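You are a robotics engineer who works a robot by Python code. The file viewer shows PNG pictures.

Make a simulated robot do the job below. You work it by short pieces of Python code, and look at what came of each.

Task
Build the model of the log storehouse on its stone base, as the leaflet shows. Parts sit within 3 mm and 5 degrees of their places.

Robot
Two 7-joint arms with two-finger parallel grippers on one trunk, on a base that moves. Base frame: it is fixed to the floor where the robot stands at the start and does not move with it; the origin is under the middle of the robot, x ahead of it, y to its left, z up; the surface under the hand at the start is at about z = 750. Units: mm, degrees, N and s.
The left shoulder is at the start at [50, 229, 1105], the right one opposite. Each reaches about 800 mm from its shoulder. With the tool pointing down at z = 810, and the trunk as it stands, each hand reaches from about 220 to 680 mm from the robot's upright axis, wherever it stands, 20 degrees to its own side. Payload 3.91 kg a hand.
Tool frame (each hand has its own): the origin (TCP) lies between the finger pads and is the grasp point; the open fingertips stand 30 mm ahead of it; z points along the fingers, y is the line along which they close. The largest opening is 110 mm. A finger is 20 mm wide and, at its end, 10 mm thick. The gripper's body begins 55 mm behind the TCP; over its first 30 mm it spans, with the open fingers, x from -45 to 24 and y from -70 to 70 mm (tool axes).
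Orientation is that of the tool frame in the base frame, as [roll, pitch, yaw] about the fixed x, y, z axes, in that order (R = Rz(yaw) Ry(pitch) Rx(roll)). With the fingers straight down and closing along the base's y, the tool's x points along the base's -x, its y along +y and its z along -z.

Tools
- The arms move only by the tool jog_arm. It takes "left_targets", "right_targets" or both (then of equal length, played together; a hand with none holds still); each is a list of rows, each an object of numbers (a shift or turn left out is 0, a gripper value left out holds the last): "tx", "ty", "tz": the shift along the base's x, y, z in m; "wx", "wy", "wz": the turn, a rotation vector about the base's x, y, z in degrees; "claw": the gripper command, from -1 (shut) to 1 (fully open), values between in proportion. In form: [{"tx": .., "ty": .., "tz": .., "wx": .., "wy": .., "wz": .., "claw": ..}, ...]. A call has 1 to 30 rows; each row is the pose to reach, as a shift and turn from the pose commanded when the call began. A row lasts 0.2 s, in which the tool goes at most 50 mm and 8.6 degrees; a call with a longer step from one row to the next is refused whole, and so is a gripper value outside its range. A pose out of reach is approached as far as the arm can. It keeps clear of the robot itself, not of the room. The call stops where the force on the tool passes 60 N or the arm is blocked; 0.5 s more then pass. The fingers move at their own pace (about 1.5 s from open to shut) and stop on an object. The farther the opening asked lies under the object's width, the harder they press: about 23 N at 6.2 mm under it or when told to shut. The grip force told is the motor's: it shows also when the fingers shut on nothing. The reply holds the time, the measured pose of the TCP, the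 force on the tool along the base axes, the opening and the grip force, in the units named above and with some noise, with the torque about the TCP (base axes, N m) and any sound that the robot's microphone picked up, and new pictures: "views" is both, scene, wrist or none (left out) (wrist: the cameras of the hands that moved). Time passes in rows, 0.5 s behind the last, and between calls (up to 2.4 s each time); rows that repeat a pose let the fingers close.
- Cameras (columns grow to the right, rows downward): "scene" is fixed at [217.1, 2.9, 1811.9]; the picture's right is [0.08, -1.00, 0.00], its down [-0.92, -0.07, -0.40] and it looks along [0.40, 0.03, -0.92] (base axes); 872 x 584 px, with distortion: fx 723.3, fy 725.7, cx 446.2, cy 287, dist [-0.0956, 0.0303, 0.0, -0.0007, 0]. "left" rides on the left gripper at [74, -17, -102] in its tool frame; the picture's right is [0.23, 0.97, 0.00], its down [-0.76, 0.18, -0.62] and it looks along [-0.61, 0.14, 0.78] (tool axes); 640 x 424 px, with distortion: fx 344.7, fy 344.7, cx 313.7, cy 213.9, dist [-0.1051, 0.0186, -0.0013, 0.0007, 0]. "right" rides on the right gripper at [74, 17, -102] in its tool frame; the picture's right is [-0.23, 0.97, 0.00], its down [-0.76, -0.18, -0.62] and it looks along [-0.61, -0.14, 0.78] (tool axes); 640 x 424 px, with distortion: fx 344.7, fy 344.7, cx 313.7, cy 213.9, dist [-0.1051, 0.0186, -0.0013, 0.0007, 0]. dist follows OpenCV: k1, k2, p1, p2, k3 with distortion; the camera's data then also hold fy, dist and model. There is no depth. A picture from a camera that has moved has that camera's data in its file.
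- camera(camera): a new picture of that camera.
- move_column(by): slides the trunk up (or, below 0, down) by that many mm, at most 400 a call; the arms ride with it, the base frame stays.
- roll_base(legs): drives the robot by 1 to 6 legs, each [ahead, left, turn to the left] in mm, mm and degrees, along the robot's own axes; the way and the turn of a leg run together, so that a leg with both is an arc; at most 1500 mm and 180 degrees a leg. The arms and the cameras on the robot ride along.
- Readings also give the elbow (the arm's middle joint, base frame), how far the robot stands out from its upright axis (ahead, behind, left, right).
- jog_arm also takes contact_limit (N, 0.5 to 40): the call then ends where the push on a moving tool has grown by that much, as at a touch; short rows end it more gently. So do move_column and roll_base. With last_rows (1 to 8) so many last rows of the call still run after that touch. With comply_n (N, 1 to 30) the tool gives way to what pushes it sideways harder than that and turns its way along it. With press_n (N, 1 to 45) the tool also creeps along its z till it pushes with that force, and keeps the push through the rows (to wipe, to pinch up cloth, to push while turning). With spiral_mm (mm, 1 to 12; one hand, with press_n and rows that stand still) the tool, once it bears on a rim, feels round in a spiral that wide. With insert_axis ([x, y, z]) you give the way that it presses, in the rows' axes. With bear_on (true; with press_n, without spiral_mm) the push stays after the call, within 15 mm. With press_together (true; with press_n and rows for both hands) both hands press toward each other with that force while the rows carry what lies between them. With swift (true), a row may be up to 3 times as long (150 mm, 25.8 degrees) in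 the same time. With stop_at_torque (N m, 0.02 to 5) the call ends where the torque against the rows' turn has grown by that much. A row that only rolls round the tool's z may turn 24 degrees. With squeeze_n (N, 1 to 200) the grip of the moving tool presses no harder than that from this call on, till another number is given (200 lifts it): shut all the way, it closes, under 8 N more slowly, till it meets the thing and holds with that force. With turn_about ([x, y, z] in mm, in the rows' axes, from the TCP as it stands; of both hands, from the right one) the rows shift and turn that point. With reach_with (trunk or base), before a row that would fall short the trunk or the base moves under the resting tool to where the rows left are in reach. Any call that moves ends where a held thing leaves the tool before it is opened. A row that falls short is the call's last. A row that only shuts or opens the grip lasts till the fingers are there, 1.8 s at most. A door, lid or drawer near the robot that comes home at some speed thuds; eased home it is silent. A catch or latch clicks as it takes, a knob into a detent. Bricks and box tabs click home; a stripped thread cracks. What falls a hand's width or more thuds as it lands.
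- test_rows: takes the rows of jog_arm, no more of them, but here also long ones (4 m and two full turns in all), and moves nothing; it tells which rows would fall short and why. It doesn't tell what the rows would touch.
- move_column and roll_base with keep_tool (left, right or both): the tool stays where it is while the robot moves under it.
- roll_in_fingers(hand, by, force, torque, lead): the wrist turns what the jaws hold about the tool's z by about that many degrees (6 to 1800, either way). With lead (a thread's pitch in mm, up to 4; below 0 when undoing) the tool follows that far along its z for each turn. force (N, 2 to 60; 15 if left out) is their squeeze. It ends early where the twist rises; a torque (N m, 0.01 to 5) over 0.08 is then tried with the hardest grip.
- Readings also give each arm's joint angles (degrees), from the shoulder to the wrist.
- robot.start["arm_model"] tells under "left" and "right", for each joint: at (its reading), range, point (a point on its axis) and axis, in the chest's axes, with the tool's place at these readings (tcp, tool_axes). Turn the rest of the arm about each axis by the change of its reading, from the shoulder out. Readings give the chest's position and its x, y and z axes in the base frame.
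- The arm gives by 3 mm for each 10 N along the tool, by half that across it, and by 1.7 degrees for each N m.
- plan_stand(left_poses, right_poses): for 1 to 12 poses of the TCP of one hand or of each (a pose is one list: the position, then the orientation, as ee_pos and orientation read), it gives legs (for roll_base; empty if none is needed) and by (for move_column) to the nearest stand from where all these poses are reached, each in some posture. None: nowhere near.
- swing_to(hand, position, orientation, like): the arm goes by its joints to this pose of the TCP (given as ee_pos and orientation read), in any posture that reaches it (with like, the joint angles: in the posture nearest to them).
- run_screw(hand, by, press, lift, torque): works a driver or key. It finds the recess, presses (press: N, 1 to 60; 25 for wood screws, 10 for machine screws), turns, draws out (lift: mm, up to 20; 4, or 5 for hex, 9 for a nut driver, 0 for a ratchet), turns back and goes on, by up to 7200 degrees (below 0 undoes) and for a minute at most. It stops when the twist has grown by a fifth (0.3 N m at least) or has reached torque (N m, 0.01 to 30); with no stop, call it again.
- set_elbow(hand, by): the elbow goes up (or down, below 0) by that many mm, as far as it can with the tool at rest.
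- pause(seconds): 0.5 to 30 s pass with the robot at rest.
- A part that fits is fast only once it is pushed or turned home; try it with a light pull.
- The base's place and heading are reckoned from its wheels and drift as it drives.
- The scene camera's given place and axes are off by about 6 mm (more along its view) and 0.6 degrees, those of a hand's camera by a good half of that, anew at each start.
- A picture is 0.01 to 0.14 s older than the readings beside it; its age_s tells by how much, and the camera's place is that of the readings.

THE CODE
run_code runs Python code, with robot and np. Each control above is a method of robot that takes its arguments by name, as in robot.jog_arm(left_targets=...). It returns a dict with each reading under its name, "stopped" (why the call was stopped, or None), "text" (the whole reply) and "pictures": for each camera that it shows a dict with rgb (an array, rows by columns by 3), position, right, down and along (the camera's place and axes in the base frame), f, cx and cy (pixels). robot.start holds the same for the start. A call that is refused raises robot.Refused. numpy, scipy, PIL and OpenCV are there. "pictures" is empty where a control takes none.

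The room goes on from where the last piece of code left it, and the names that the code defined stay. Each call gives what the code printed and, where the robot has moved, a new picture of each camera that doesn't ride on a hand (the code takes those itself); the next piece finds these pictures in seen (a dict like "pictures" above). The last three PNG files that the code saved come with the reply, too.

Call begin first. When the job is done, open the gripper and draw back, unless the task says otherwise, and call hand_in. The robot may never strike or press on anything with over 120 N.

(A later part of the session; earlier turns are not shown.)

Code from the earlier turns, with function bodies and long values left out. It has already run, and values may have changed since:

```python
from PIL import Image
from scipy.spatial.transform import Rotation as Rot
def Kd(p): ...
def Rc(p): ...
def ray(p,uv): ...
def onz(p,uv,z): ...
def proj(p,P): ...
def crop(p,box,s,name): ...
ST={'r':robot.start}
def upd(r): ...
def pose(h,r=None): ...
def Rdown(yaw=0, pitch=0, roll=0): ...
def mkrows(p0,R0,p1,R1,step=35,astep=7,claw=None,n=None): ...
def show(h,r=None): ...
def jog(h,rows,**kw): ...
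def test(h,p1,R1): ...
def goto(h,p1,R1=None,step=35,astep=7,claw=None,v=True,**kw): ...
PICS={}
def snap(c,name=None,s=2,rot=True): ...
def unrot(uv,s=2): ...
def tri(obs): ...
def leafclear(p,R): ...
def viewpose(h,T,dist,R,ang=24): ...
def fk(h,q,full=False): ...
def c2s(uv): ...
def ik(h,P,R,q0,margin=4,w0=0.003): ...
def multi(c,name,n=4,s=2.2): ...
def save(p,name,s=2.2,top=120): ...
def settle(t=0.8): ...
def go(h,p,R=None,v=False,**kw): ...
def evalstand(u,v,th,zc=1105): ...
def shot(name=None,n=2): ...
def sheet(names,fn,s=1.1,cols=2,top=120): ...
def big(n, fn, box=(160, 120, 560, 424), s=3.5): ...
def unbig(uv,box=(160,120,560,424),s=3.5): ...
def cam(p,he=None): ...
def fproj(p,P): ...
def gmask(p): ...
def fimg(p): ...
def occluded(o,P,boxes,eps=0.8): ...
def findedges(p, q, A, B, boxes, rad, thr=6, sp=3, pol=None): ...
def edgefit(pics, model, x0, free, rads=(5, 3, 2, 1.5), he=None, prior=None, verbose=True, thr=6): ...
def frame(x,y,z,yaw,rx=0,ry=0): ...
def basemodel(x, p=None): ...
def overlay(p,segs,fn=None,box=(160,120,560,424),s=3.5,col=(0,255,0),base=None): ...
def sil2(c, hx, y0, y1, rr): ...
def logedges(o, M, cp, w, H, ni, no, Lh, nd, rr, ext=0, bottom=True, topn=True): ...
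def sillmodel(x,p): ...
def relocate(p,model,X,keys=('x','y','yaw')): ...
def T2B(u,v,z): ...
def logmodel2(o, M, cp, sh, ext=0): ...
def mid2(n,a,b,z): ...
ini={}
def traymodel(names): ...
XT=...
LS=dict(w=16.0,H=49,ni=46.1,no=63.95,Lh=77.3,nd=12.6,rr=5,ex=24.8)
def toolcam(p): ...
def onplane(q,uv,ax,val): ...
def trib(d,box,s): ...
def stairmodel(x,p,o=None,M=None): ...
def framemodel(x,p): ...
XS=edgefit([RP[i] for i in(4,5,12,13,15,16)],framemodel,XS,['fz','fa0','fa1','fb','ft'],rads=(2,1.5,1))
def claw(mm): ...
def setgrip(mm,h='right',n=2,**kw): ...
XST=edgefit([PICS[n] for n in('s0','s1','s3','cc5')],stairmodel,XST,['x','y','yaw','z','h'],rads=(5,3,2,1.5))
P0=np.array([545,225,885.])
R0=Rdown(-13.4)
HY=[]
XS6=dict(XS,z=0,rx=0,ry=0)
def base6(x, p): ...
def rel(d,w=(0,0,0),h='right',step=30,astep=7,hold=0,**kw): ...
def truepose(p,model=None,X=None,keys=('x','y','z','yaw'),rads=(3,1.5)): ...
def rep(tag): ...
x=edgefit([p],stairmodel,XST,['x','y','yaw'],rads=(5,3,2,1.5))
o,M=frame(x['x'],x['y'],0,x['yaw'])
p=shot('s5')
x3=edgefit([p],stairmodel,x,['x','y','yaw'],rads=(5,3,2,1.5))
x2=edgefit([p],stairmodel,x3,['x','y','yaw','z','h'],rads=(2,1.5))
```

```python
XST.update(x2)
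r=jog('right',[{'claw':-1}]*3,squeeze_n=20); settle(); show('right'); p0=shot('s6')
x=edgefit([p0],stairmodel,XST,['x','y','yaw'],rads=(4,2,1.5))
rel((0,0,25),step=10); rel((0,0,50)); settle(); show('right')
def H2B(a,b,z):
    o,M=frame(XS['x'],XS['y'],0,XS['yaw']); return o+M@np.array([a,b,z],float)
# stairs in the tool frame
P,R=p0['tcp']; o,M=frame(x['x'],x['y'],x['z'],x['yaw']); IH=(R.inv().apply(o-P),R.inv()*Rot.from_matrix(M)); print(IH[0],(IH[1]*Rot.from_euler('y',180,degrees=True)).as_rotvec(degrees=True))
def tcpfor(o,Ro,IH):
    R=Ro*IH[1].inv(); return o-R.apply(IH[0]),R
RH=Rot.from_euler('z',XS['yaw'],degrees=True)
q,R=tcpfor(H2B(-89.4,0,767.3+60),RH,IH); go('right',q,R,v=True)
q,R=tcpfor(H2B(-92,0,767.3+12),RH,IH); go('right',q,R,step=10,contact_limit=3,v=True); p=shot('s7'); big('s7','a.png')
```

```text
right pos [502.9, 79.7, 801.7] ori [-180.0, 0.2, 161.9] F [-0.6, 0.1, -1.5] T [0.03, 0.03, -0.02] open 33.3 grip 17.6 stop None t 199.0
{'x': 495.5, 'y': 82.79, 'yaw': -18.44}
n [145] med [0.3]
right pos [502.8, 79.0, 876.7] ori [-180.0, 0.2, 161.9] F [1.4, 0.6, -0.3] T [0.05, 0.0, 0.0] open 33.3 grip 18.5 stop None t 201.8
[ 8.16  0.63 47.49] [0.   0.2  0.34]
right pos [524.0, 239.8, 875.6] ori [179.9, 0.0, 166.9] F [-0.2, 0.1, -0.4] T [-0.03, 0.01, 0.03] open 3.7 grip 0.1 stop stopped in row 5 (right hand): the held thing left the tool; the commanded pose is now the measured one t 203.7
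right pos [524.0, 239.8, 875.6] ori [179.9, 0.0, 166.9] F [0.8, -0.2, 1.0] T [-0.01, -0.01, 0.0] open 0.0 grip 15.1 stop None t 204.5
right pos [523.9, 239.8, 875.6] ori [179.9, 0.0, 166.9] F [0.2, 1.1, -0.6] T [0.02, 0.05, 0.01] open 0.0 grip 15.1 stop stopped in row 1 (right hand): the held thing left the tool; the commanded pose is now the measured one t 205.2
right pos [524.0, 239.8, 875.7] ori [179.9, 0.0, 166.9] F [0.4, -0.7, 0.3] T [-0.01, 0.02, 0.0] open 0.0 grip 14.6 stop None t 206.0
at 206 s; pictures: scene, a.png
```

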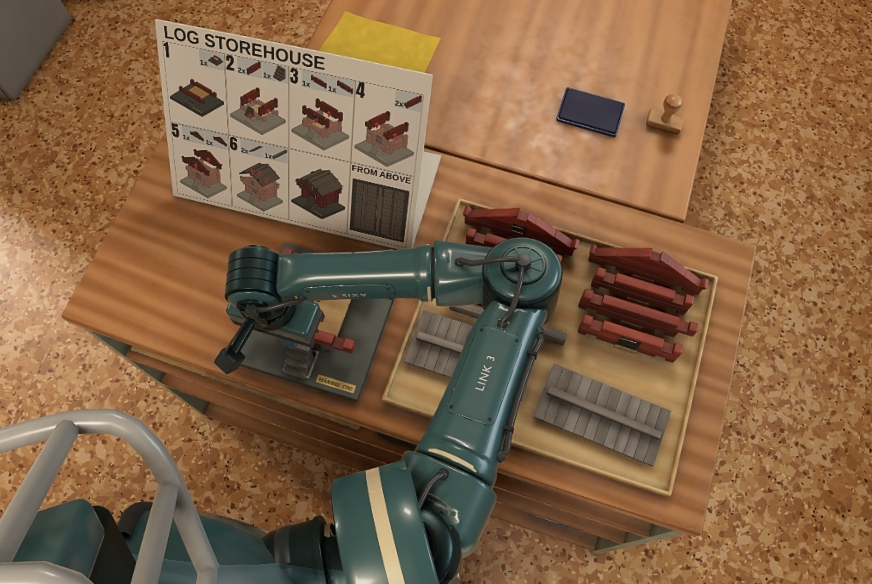

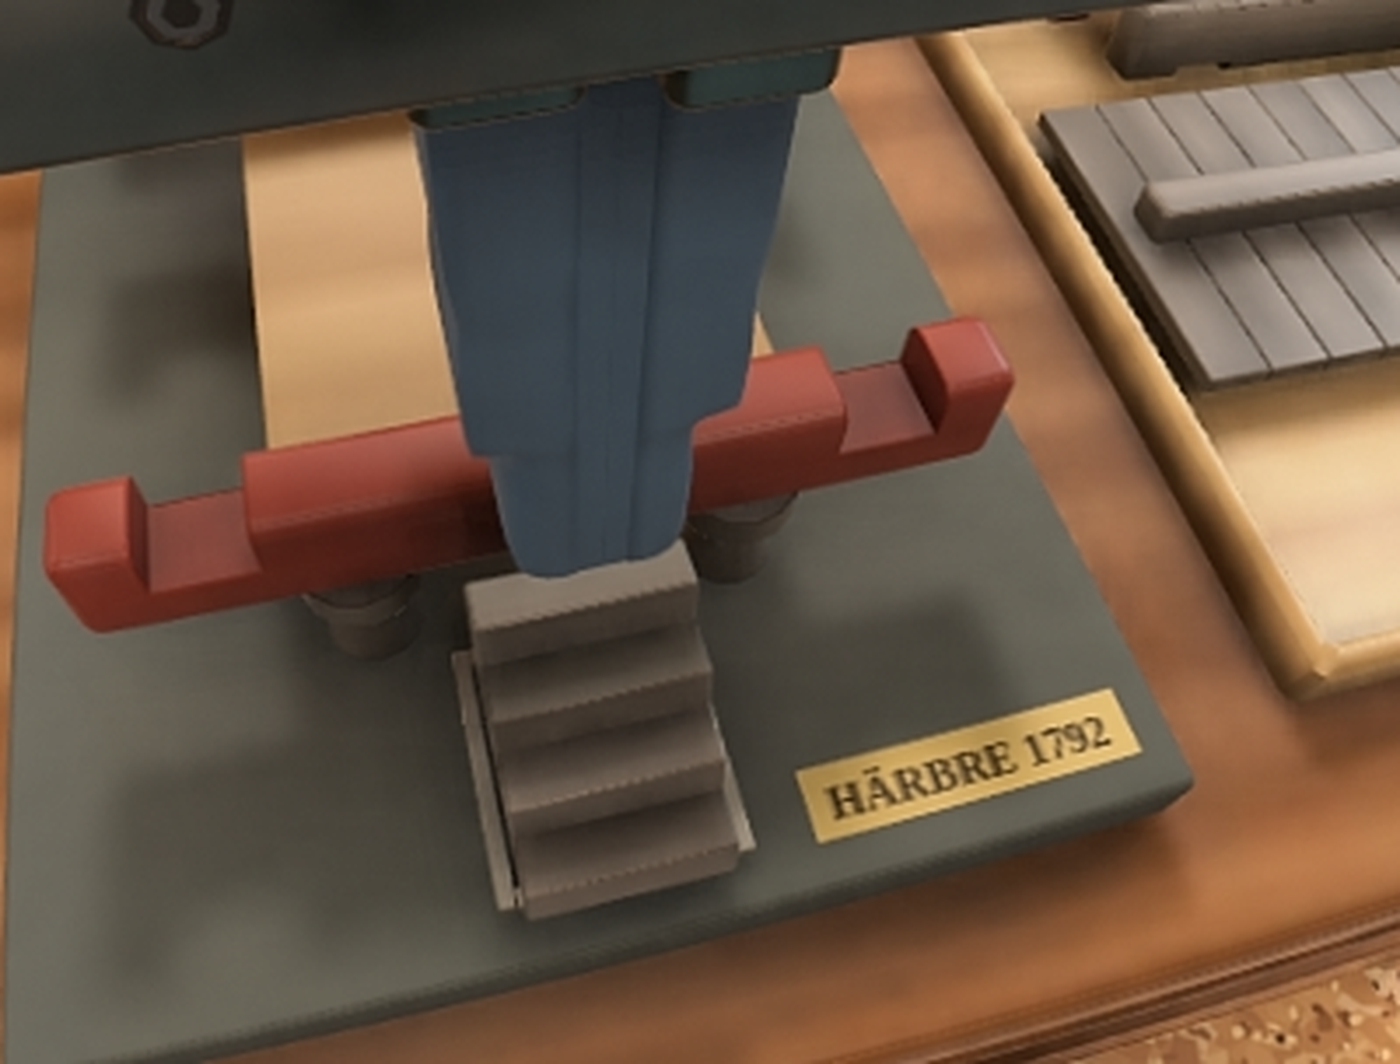

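```python
print(ST['r']['text'])
setgrip(56); settle(); p=shot('s8')
def stair6(x,p):
    o,M=frame(x['x'],x['y'],x['z'],x['yaw'],x['rx'],x['ry']); return stairmodel(x,p,o,M)
P=onz(cam(p),unbig([(480,632),(696,590)]),809); print(P)
d=P[0]-P[1]; yaw=np.degrees(np.arctan2(d[1],d[0]))-90; c=P.mean(0)-9*np.array([np.cos(np.radians(yaw)),np.sin(np.radians(yaw)),0])
X0=dict(XST,x=c[0],y=c[1],z=768,yaw=yaw,rx=0,ry=0)
x=edgefit([p],stair6,X0,['x','y','z','yaw','rx','ry'],rads=(5,3,2,1.5),prior={'z':2,'rx':4,'ry':4})
def B2H(P):
    o,M=frame(XS['x'],XS['y'],0,XS['yaw']); return (np.asarray(P)-o)@M
print(B2H([x['x'],x['y'],x['z']]),x['yaw']-XS['yaw'])
overlay(p,stair6(x,p)[0],'a.png'); big('s6','b.png')
```

```text
clock: 206.0
left_ee_pos: [250.5, 653.7, 1030.3]
left_orientation: [179.8, 0.0, -160.2]
left_force: [0.2, 0.9, -0.5]
left_mean force: [0.06, 0.1, 0.35]
left_torque: [-0.01, 0.01, 0.02]
left_opening: 110.2
left_finger_force: 0.1
left_joint angles: [85.2, 91.9, -59.2, 134.4, -71.2, 108.2, -134.4]
left_elbow: [-12.3, 758.6, 1119.0]
right_ee_pos: [524.0, 239.8, 875.7]
right_orientation: [179.9, 0.0, 166.9]
right_force: [0.4, -0.7, 0.3]
right_mean force: [-0.2, -0.12, 0.18]
right_torque: [-0.01, 0.02, 0.0]
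right_opening: 0.0
right_finger_force: 14.6
right_joint angles: [81.1, 40.9, -89.0, 116.6, -98.2, 88.7, -71.3]
right_elbow: [532.0, -60.0, 1070.3]
trunk travel left (down, up): [-331.0, 172.0]
robot x, y, heading: [115.2, 232.2, 19.9]
stands out: [438.0, 295.0, 602.0, 475.0]
chest position: [114.5, 232.1, 1112.2]
chest axes: [[0.9409, 0.3388, 0.0], [-0.3388, 0.9409, 0.0], [0.0, 0.0, 1.0]]
stops so far: 1
[[527.57 254.1  809.  ]
 [519.41 222.85 809.  ]]
{'x': 509.34, 'y': 242.3, 'z': 767.54, 'yaw': -12.21, 'rx': 1.22, 'ry': 9.66}
n [133] med [0.26]
[-96.74  -1.14 767.54] 1.2083112247244685
at 208 s; pictures: scene, a.png, b.png
```

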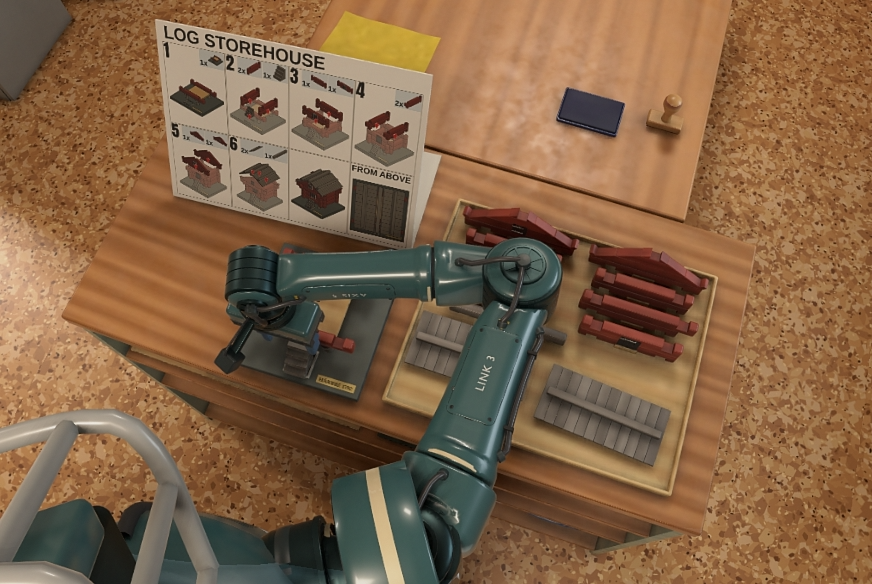

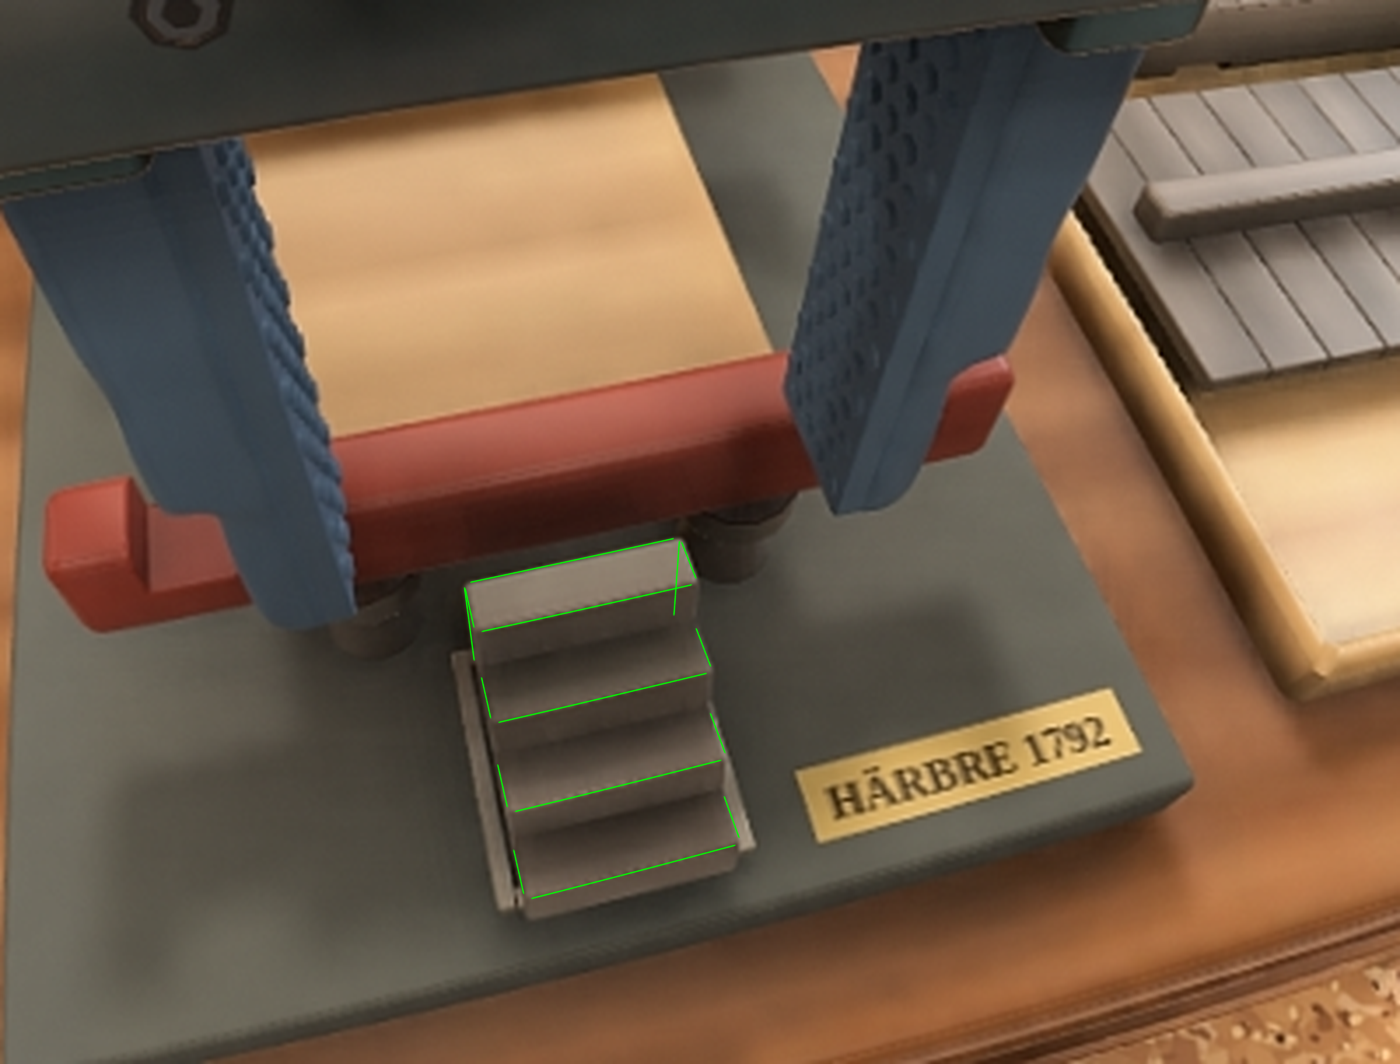

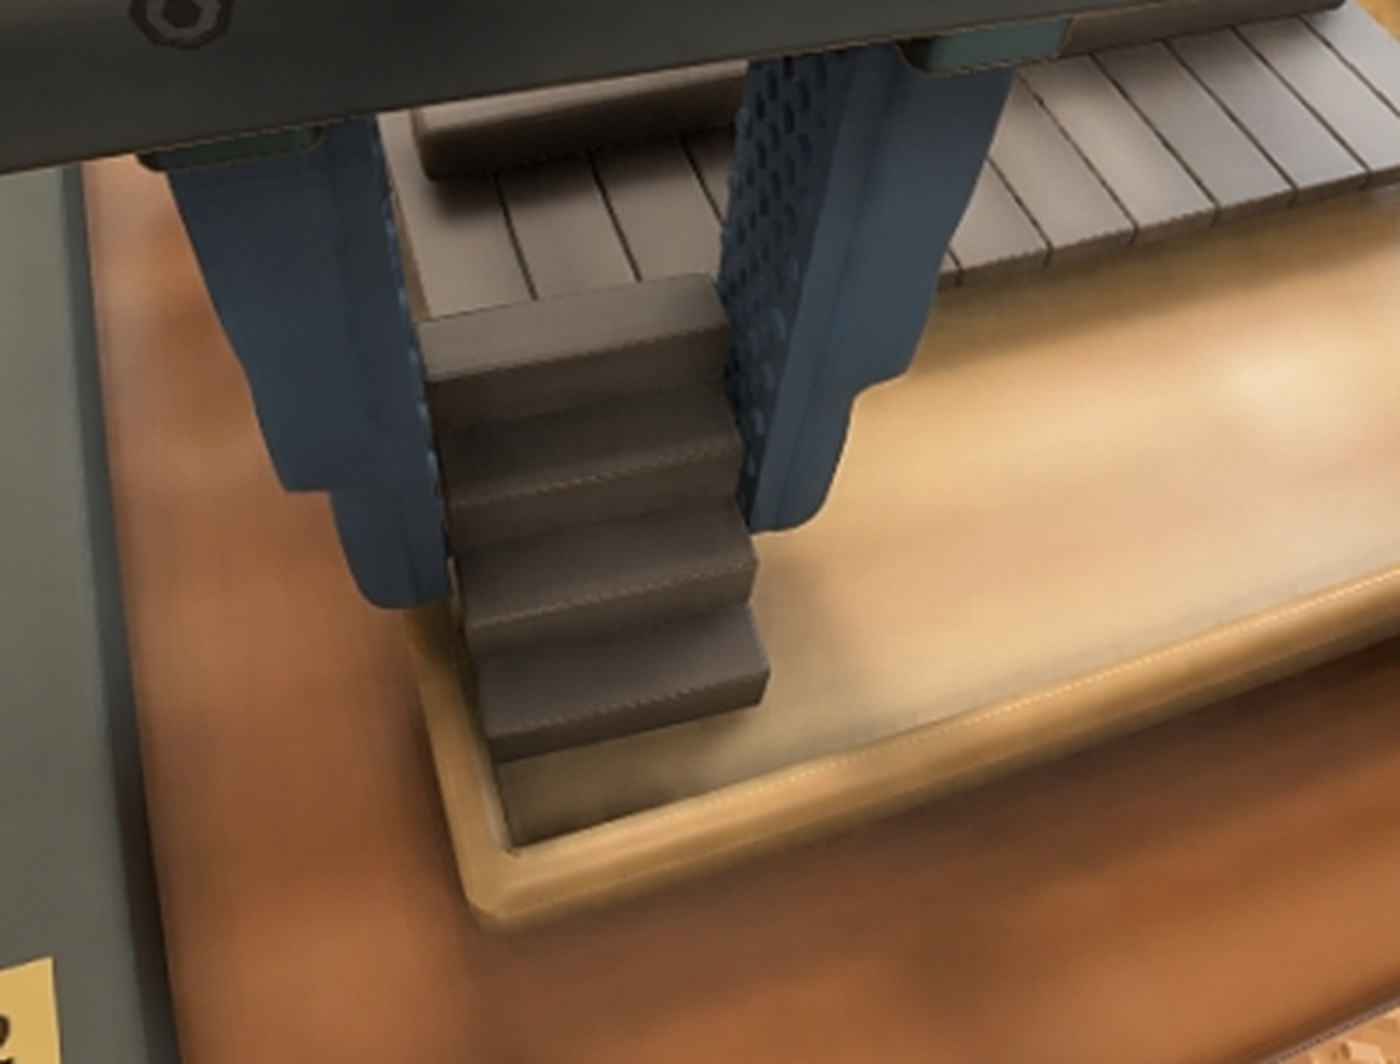

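```python
rel((0,0,15)); jog('right',[{'claw':-1}]*3,squeeze_n=10)
R=Rdown(XS['yaw']-90); q=H2B(-135,0,880); print(test('right',q,R)); go('right',q,R)
print(test('right',H2B(-135,0,803.5),R))
go('right',H2B(-133,0,803.5),R,step=10,contact_limit=3,v=True); p=shot('s9')
x=edgefit([p],stair6,x,['x','y','z','yaw','rx','ry'],rads=(5,3,2,1.5),prior={'z':2,'rx':4,'ry':4}); print(B2H([x['x'],x['y'],x['z']]),B2H(pose('right')[0]))
overlay(p,stair6(x,p)[0]+framemodel(XS,p)[0],'a.png');
```

```text
every row is in reach
every row is in reach
right pos [474.1, 252.0, 803.4] ori [179.8, 0.1, 76.4] F [-1.2, 0.0, 0.2] T [0.0, -0.02, -0.01] open 0.1 grip 18.3 stop None t 219.8
{'x': 510.27, 'y': 243.36, 'z': 770.43, 'yaw': -12.4, 'rx': 2.33, 'ry': 10.0}
n [106] med [0.2]
[-96.08   0.11 770.43] [-133.27    0.13  803.4 ]
at 220 s; pictures: scene, a.png
```

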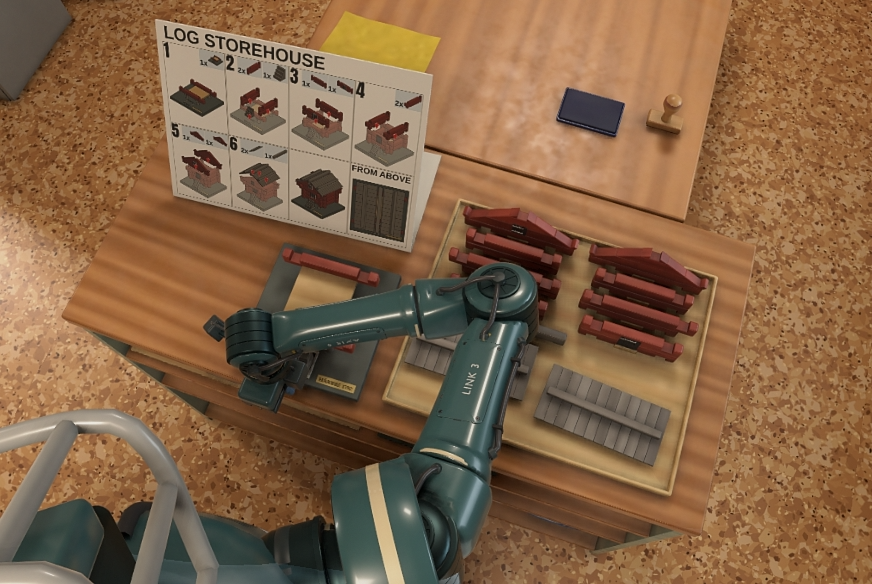

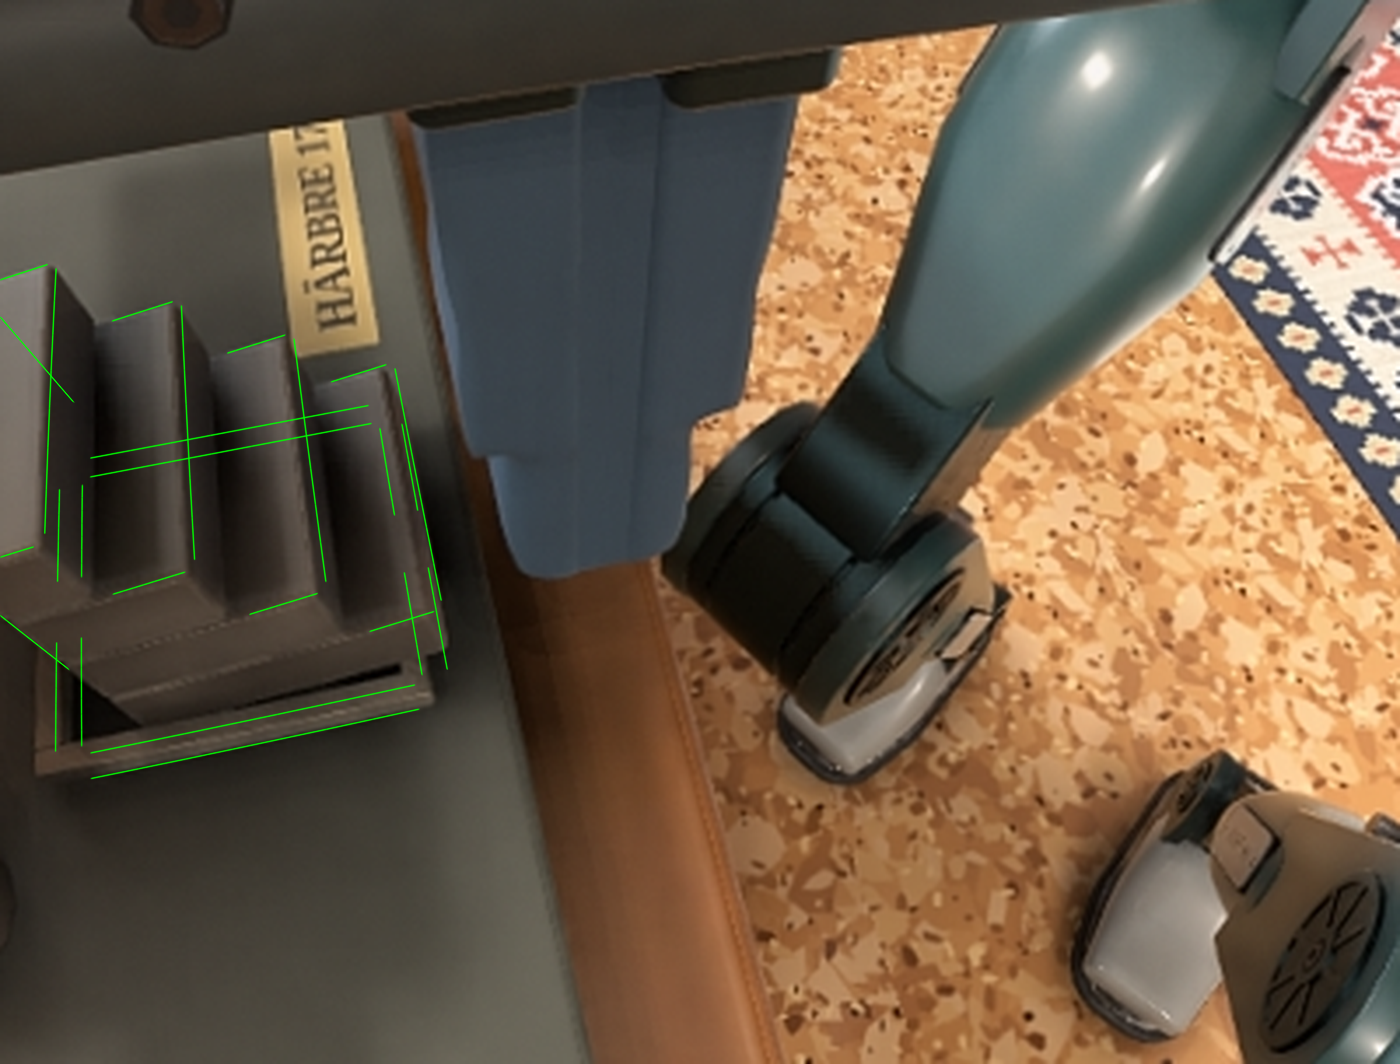

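```python
def Hd(a,b,z): return frame(0,0,0,XS['yaw'])[1]@np.array([a,b,z],float)
rel(Hd(8,0,2),step=2,contact_limit=2.5); settle(); show('right')
ims=[]
for i in range(3):
    r=rel(Hd(3,0,0),step=1,contact_limit=2); st=r['stopped']; settle(); print(st,B2H(pose('right')[0]),ST['r']['right_mean force']); p=shot('s10')
    x=edgefit([p],stair6,x,['x','y','z','yaw','rx','ry'],rads=(6,3,2,1.5),prior={'z':2,'rx':4,'ry':4}); print(B2H([x['x'],x['y'],x['z']]))
    ims.append(overlay(p,[],box=(150,170,380,370),s=2.5))
    if st or x['ry']<4: break
Image.fromarray(np.hstack(ims)).save('a.png')
```

```text
right pos [483.3, 248.6, 805.3] ori [179.8, 0.1, 76.4] F [0.3, -0.1, -0.5] T [0.03, -0.02, 0.0] open 0.1 grip 18.3 stop None t 221.9
None [-122.07   -0.7   805.3 ] [0.22, -0.02, 0.02]
{'x': 511.2, 'y': 241.26, 'z': 765.95, 'yaw': -12.99, 'rx': 1.07, 'ry': 10.42}
n [133] med [0.24]
[-94.69  -1.72 765.95]
None [-119.05   -1.72  804.6 ] [-0.07, -0.21, -0.08]
{'x': 512.59, 'y': 240.01, 'z': 766.2, 'yaw': -12.9, 'rx': 1.28, 'ry': 9.99}
n [132] med [0.24]
[-93.05  -2.6  766.2 ]
None [-115.81    0.18  805.4 ] [-0.29, -0.07, 0.43]
{'x': 517.57, 'y': 239.71, 'z': 766.04, 'yaw': -14.46, 'rx': 0.42, 'ry': 1.19}
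n [106] med [0.18]
[-88.14  -1.74 766.04]
at 228 s; pictures: scene, a.png
```

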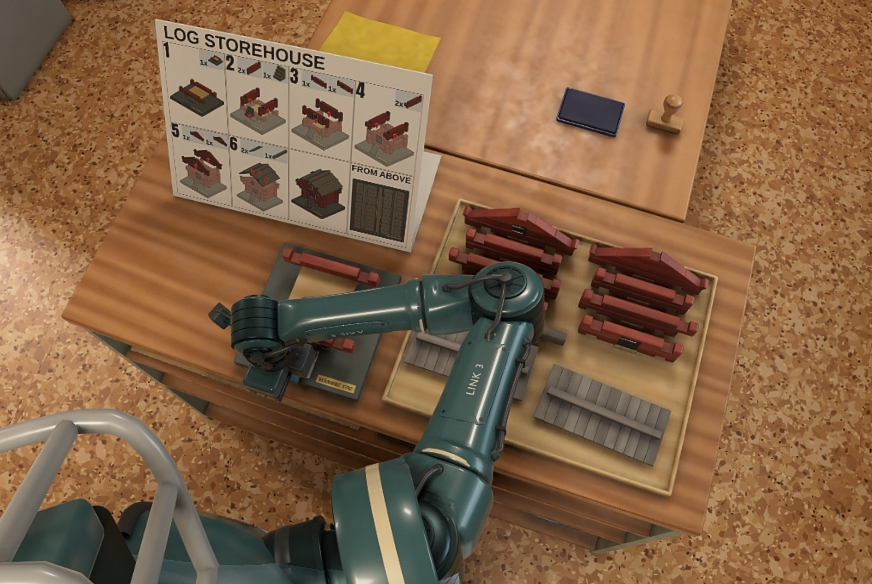

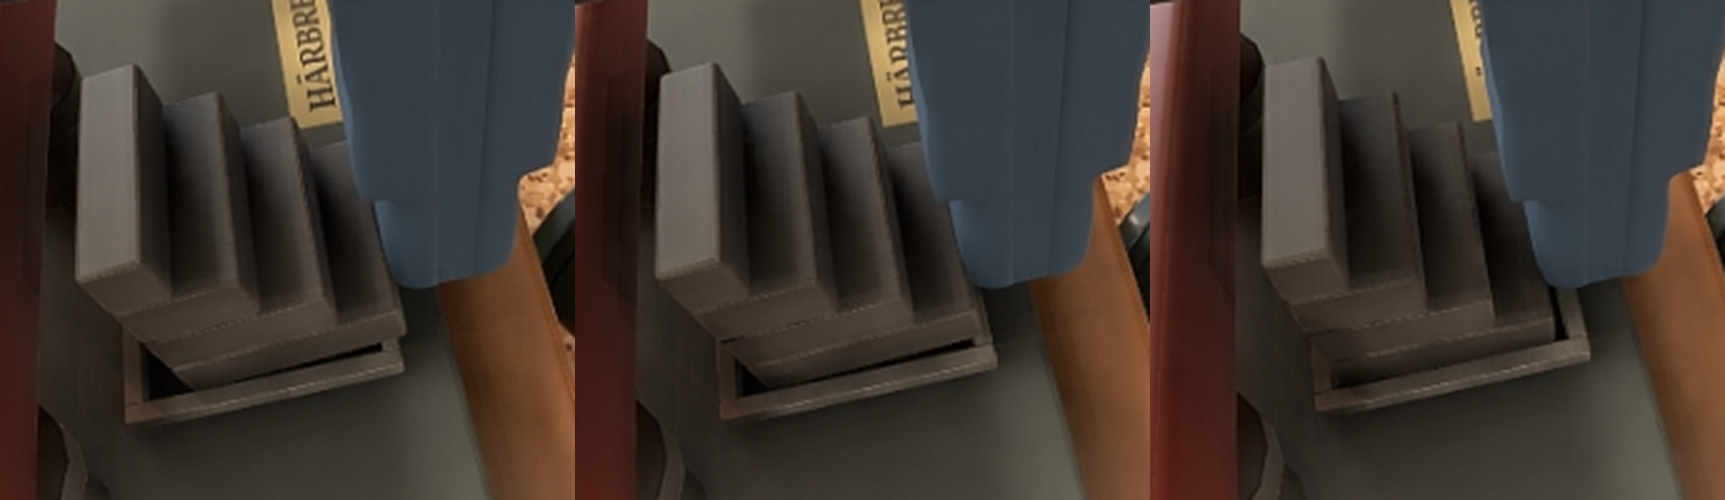

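```python
rel(Hd(-8,0,0),step=4); rel((0,0,90)); setgrip(27,squeeze_n=200)
ZT=803.7
LOG={k:dict(x=XT[k+'x'],y=XT[k+'y'],yaw=XT[k+'yaw'],z=ZT,rx=0,ry=0,ext=ini[k]['ext']) for k in ini}
LEFT=set(LOG)
def onelog(x,p):
    o,M=frame(x['x'],x['y'],x['z'],x['yaw'],x['rx'],x['ry']); return logmodel2(o,M,cam(p)['position'],LS,ext=LS['ex']*x['ext'])
def traylog(k):
    def f(x,p):
        S,B=onelog(x,p)
        for j in LEFT:
            if j!=k and j in LOG: B=B+onelog(LOG[j],p)[1]
        return S,B
    return f
def hoverlog(k,tyaw=None,dz=42):
    x=LOG[k]; ty=(x['yaw']-180 if x['yaw']<180 else x['yaw']-360) if tyaw is None else tyaw
    P,R=pose('right'); q=np.array([x['x'],x['y'],x['z']+dz]); R=Rdown(ty)
    go('right',[q[0],q[1],max(P[2],890)],R,step=30); go('right',q,R,step=20); p=shot('hv')
    x2=edgefit([p],traylog(k),x,['x','y','yaw'],rads=(5,3,1.5)); print('shift',[round(x2[j]-x[j],2) for j in('x','y','yaw')],'tcp',pose('right')[0])
    overlay(p,traylog(k)(x2,p)[0],'hv.png'); LOG[k]=x2; return x2
x=hoverlog('L1')
```

```text
{'x': 637.52, 'y': -47.5, 'yaw': 74.51}
n [120] med [0.15]
shift [np.float64(0.44), np.float64(1.44), np.float64(-0.09)] tcp [638.2 -49.7 846.4]
at 236 s; pictures: scene, hv.png
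```

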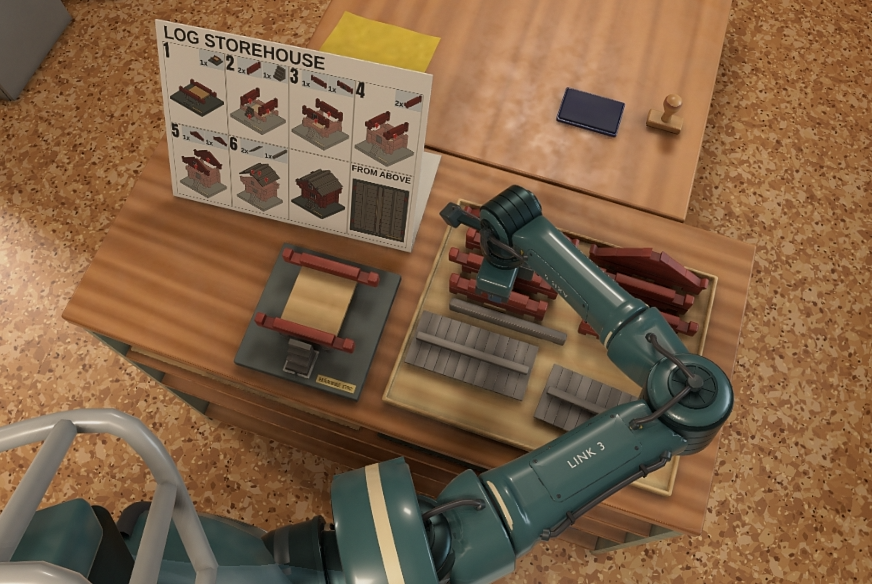

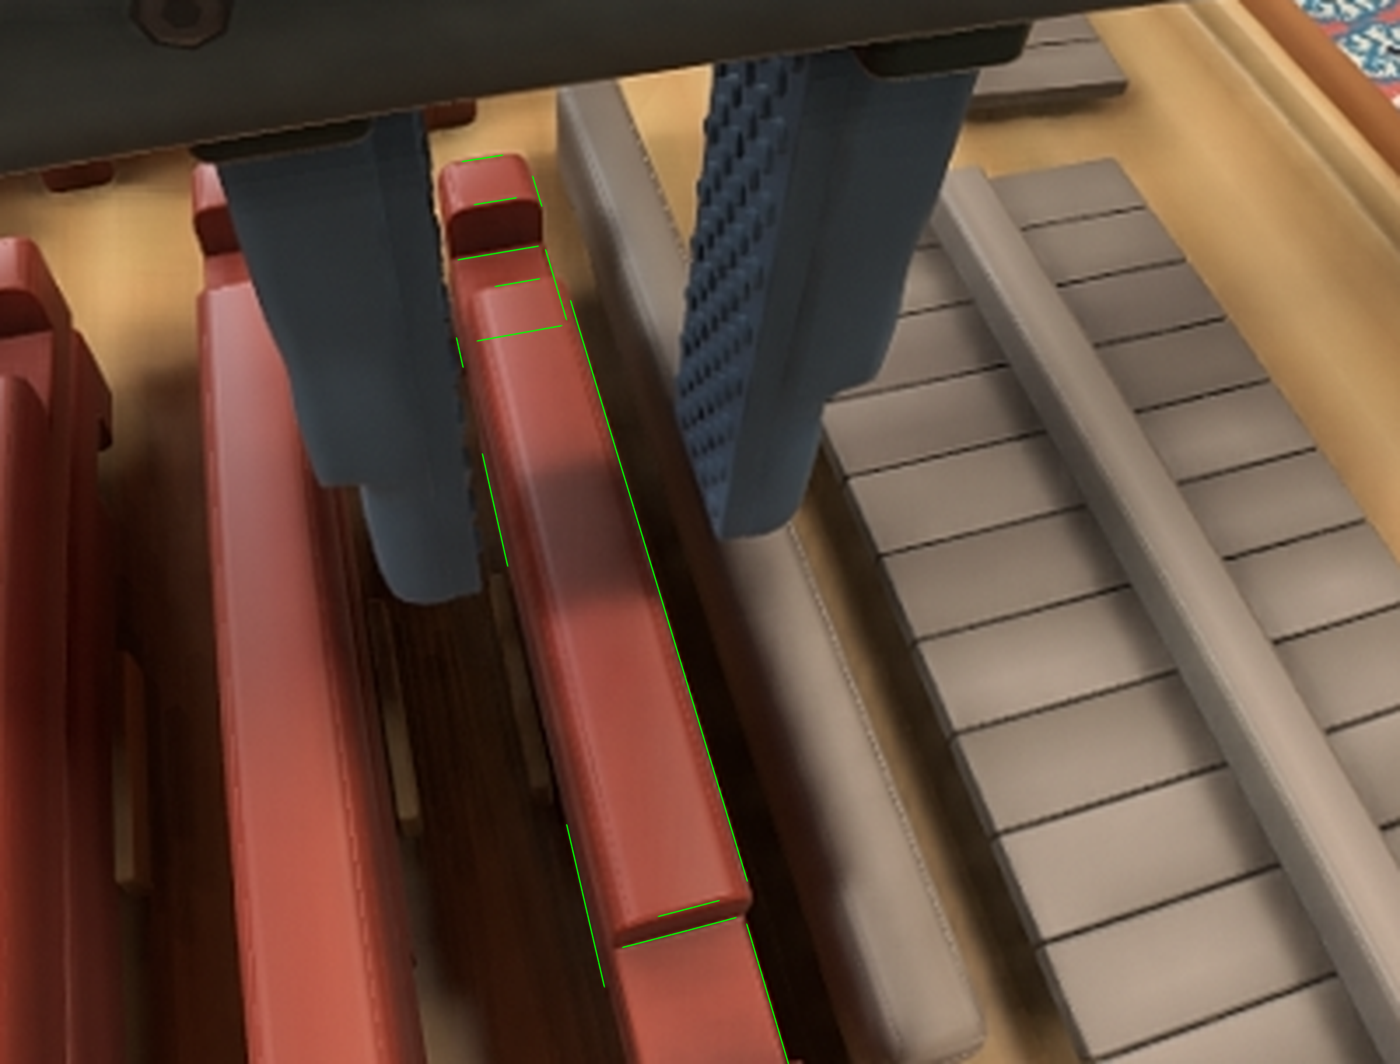

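```python
p=PICS['hv']; o,M=frame(x['x'],x['y'],0,x['yaw'])
print((onz(cam(p),unbig([(738,590),(822,590)]),775)-o)@M)
def griplog(k,depth=33,off=0,side=0):
    x=LOG[k]; P,R=pose('right'); o,M=frame(x['x'],x['y'],x['z'],x['yaw']); ty=R.as_euler('xyz',degrees=True)[2]-180; dy=(x['yaw']-ty+90)%180-90
    st=go('right',o+M@[off,side,30-depth],Rdown(ty+dy),step=8,contact_limit=4,v=True)
    if st: return None
    p=shot('g0'); x2=edgefit([p],traylog(k),x,['x','y','yaw'],rads=(4,2,1.5)); P,R=pose('right'); e=R.inv().apply(np.array([x2['x'],x2['y'],x2['z']])-P); print('log in tool before',e)
    if abs(e[1])>1.3: rel(R.apply([0,e[1],0]),contact_limit=3)
    jog('right',[{'claw':-1}]*3); settle(); show('right'); LOG[k]=x2
    return x2
griplog('L1',side=-0.5); p=shot('g1'); overlay(p,onelog(LOG['L1'],p)[0],'a.png');
```

```text
[[ -1.83  24.63 775.  ]
 [  1.26  37.29 775.  ]]
right pos [638.4, -47.6, 811.0] ori [-179.9, 0.3, 74.6] F [0.5, 0.6, 0.4] T [-0.03, -0.02, 0.0] open 26.6 grip 0.0 stop stopped in row 6 (right hand): the force on the tool changed by as much as was asked; the commanded pose now lies on the row's line, as far along as the tool got t 238.1
right pos [638.5, -47.8, 811.1] ori [-179.9, 0.2, 74.6] F [0.5, -0.1, -0.1] T [0.02, 0.0, -0.01] open 26.6 grip 0.1 stop None t 238.9
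at 239 s; pictures: scene, a.png
```

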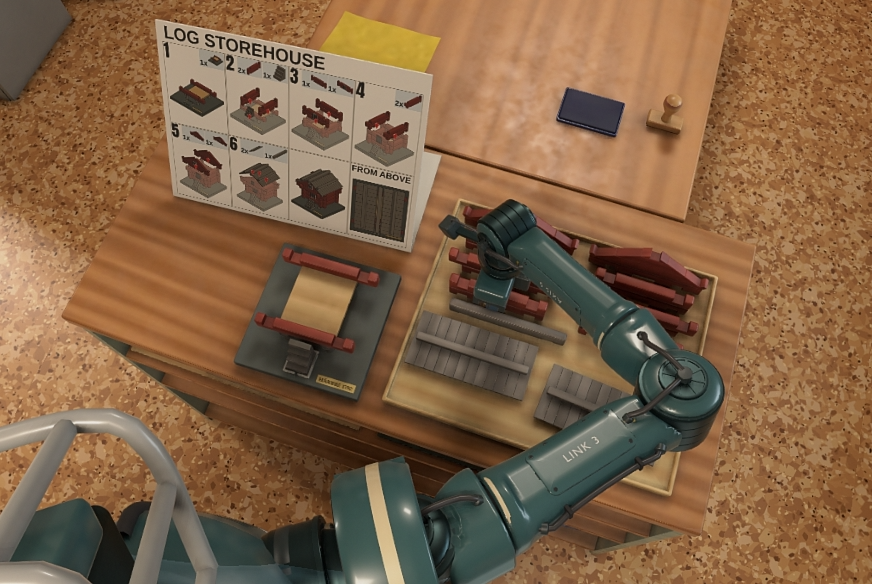

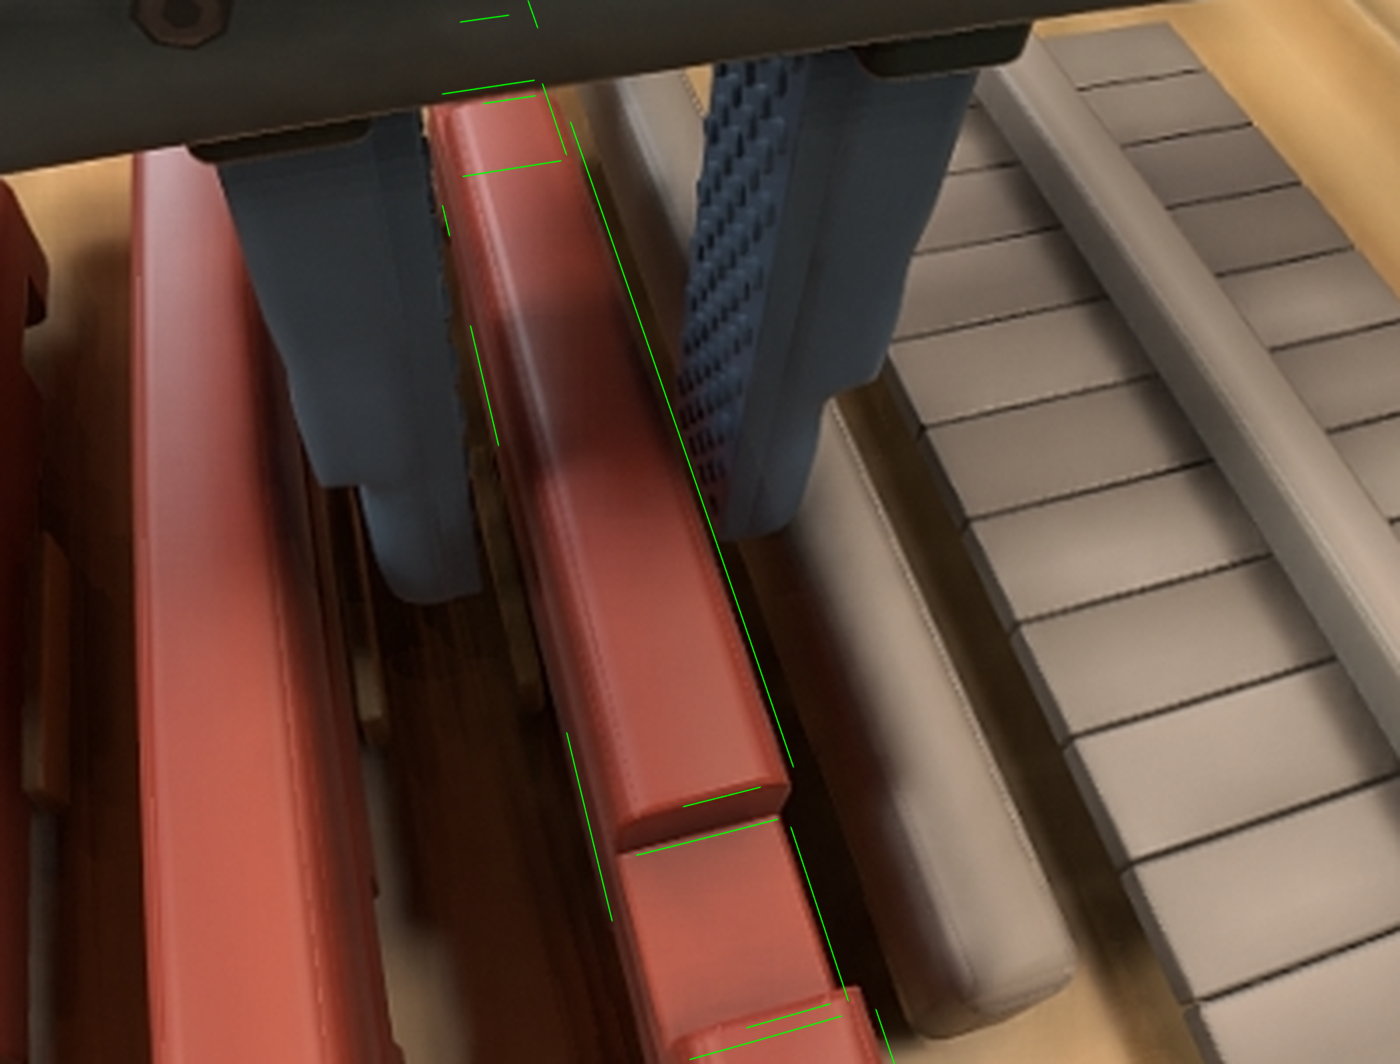

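```python
rel((0,0,6)); setgrip(22); settle(); p=shot()
x=edgefit([p],traylog('L1'),LOG['L1'],['x','y','yaw'],rads=(4,2,1.5)); LOG['L1']=x; P,R=pose('right'); print(R.inv().apply(np.array([x['x'],x['y'],x['z']])-P))
griplog('L1',side=-0.3); p=shot('g1'); overlay(p,onelog(LOG['L1'],p)[0],'a.png');
```

```text
{'x': 637.49, 'y': -48.75, 'yaw': 74.38}
n [105] med [0.12]
[-1.04  0.41 12.9 ]
right pos [639.0, -48.6, 798.5] ori [-179.9, 0.2, 74.6] F [0.0, 0.2, 0.3] T [0.05, 0.01, -0.02] open 21.8 grip 0.0 stop None t 243.1
{'x': 637.84, 'y': -48.04, 'yaw': 74.4}
n [109] med [0.17]
log in tool before [ 0.22 -1.28 -5.2 ]
right pos [638.9, -48.9, 798.8] ori [-180.0, -0.1, 74.6] F [0.0, -0.1, 0.5] T [0.01, 0.01, 0.01] open 15.7 grip 22.5 stop None t 244.8
at 245 s; pictures: scene, a.png
```

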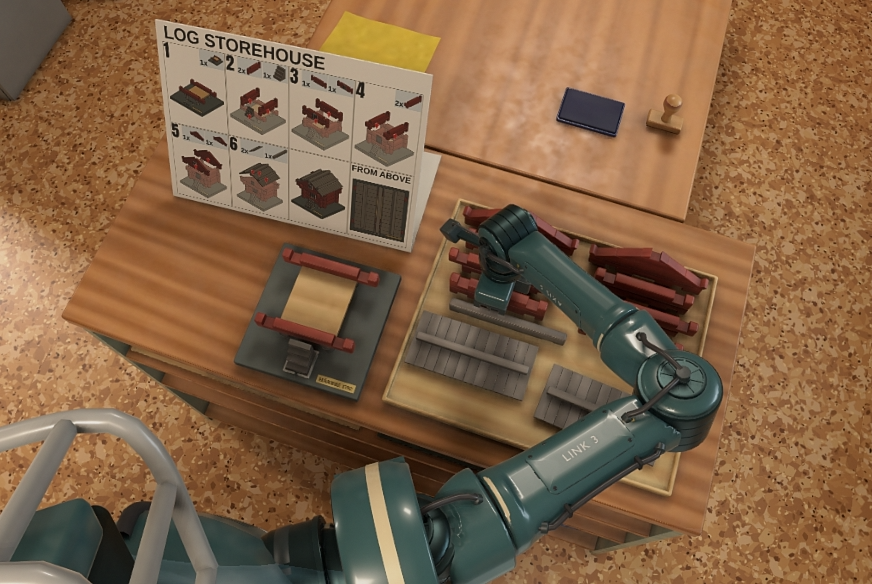

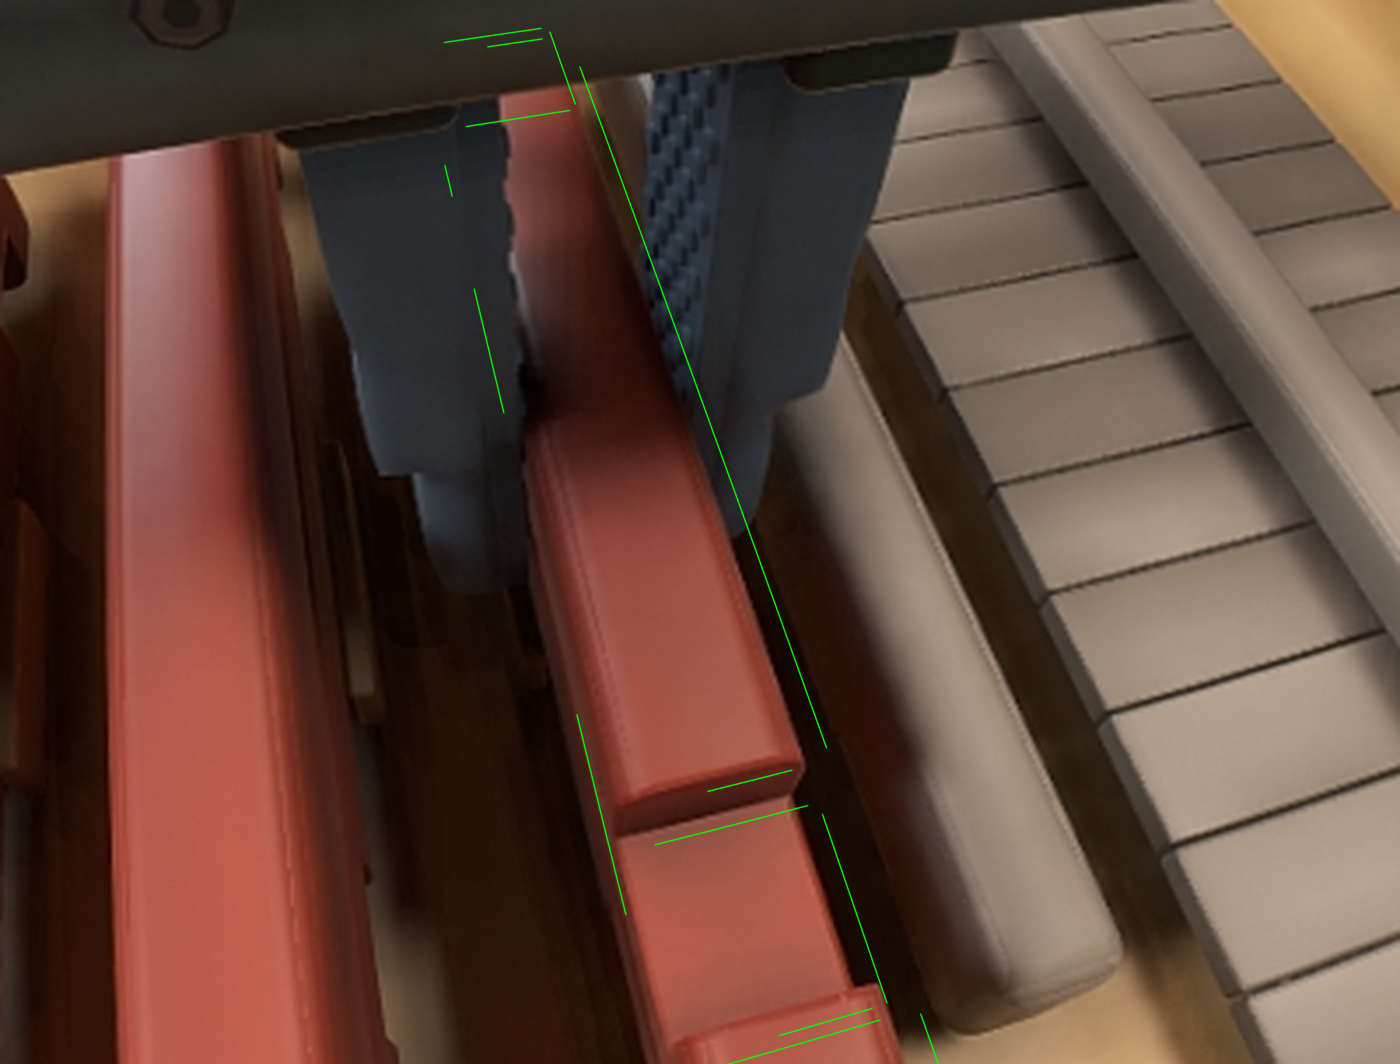

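```python
RTL=Rot.from_matrix(np.diag([1.,-1,-1]))
def ihpose(x):
    return np.array([x['ix'],x['iy'],x['iz']]),RTL*Rot.from_euler('z',x['iyaw'],degrees=True)*Rot.from_euler('xy',[x['irx'],x['iry']],degrees=True)
def heldframe(x,p):
    P,R=p['tcp']; t,Ri=ihpose(x); return P+R.apply(t),(R*Ri).as_matrix()
def heldlog(x,p):
    o,M=heldframe(x,p); return logmodel2(o,M,cam(p)['position'],LS,ext=LS['ex']*x['ext'])
IHK=['ix','iy','iz','iyaw','irx','iry']
def fitheld(p,x,model=None,rads=(5,3,1.5),keys=IHK):
    return edgefit([p],model or heldlog,x,keys,rads=rads,prior={'ix':3,'iy':1,'iz':1,'iyaw':0.3,'irx':0.3,'iry':0.7})
rel((0,0,15),step=8,contact_limit=5); settle(); show('right'); p=shot('g2')
XI=dict(ix=0.8,iy=0.4,iz=-5,iyaw=0,irx=0,iry=0,ext=0); XI=fitheld(p,XI)
settle(3); p=shot('g3'); XI=fitheld(p,XI); show('right'); print(ST['r']['right_mean force'])
overlay(p,heldlog(XI,p)[0],'a.png');
```

```text
right pos [638.0, -48.9, 814.8] ori [-180.0, -0.1, 74.7] F [0.6, -0.4, -0.4] T [0.04, 0.03, 0.0] open 15.7 grip 23.0 stop None t 246.8
{'ix': -0.15, 'iy': 0.03, 'iz': -4.15, 'iyaw': 0.0, 'irx': -1.98, 'iry': -0.21}
n [67] med [0.11]
{'ix': -0.2, 'iy': 1.61, 'iz': -4.01, 'iyaw': 2.37, 'irx': -3.75, 'iry': -0.17}
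n [71] med [0.34]
right pos [638.0, -48.9, 814.8] ori [-180.0, -0.1, 74.7] F [-0.4, -0.9, -0.7] T [0.02, 0.0, -0.05] open 15.7 grip 23.0 stop None t 249.8
[0.11, -0.14, -0.45]
at 250 s; pictures: scene, a.png
```

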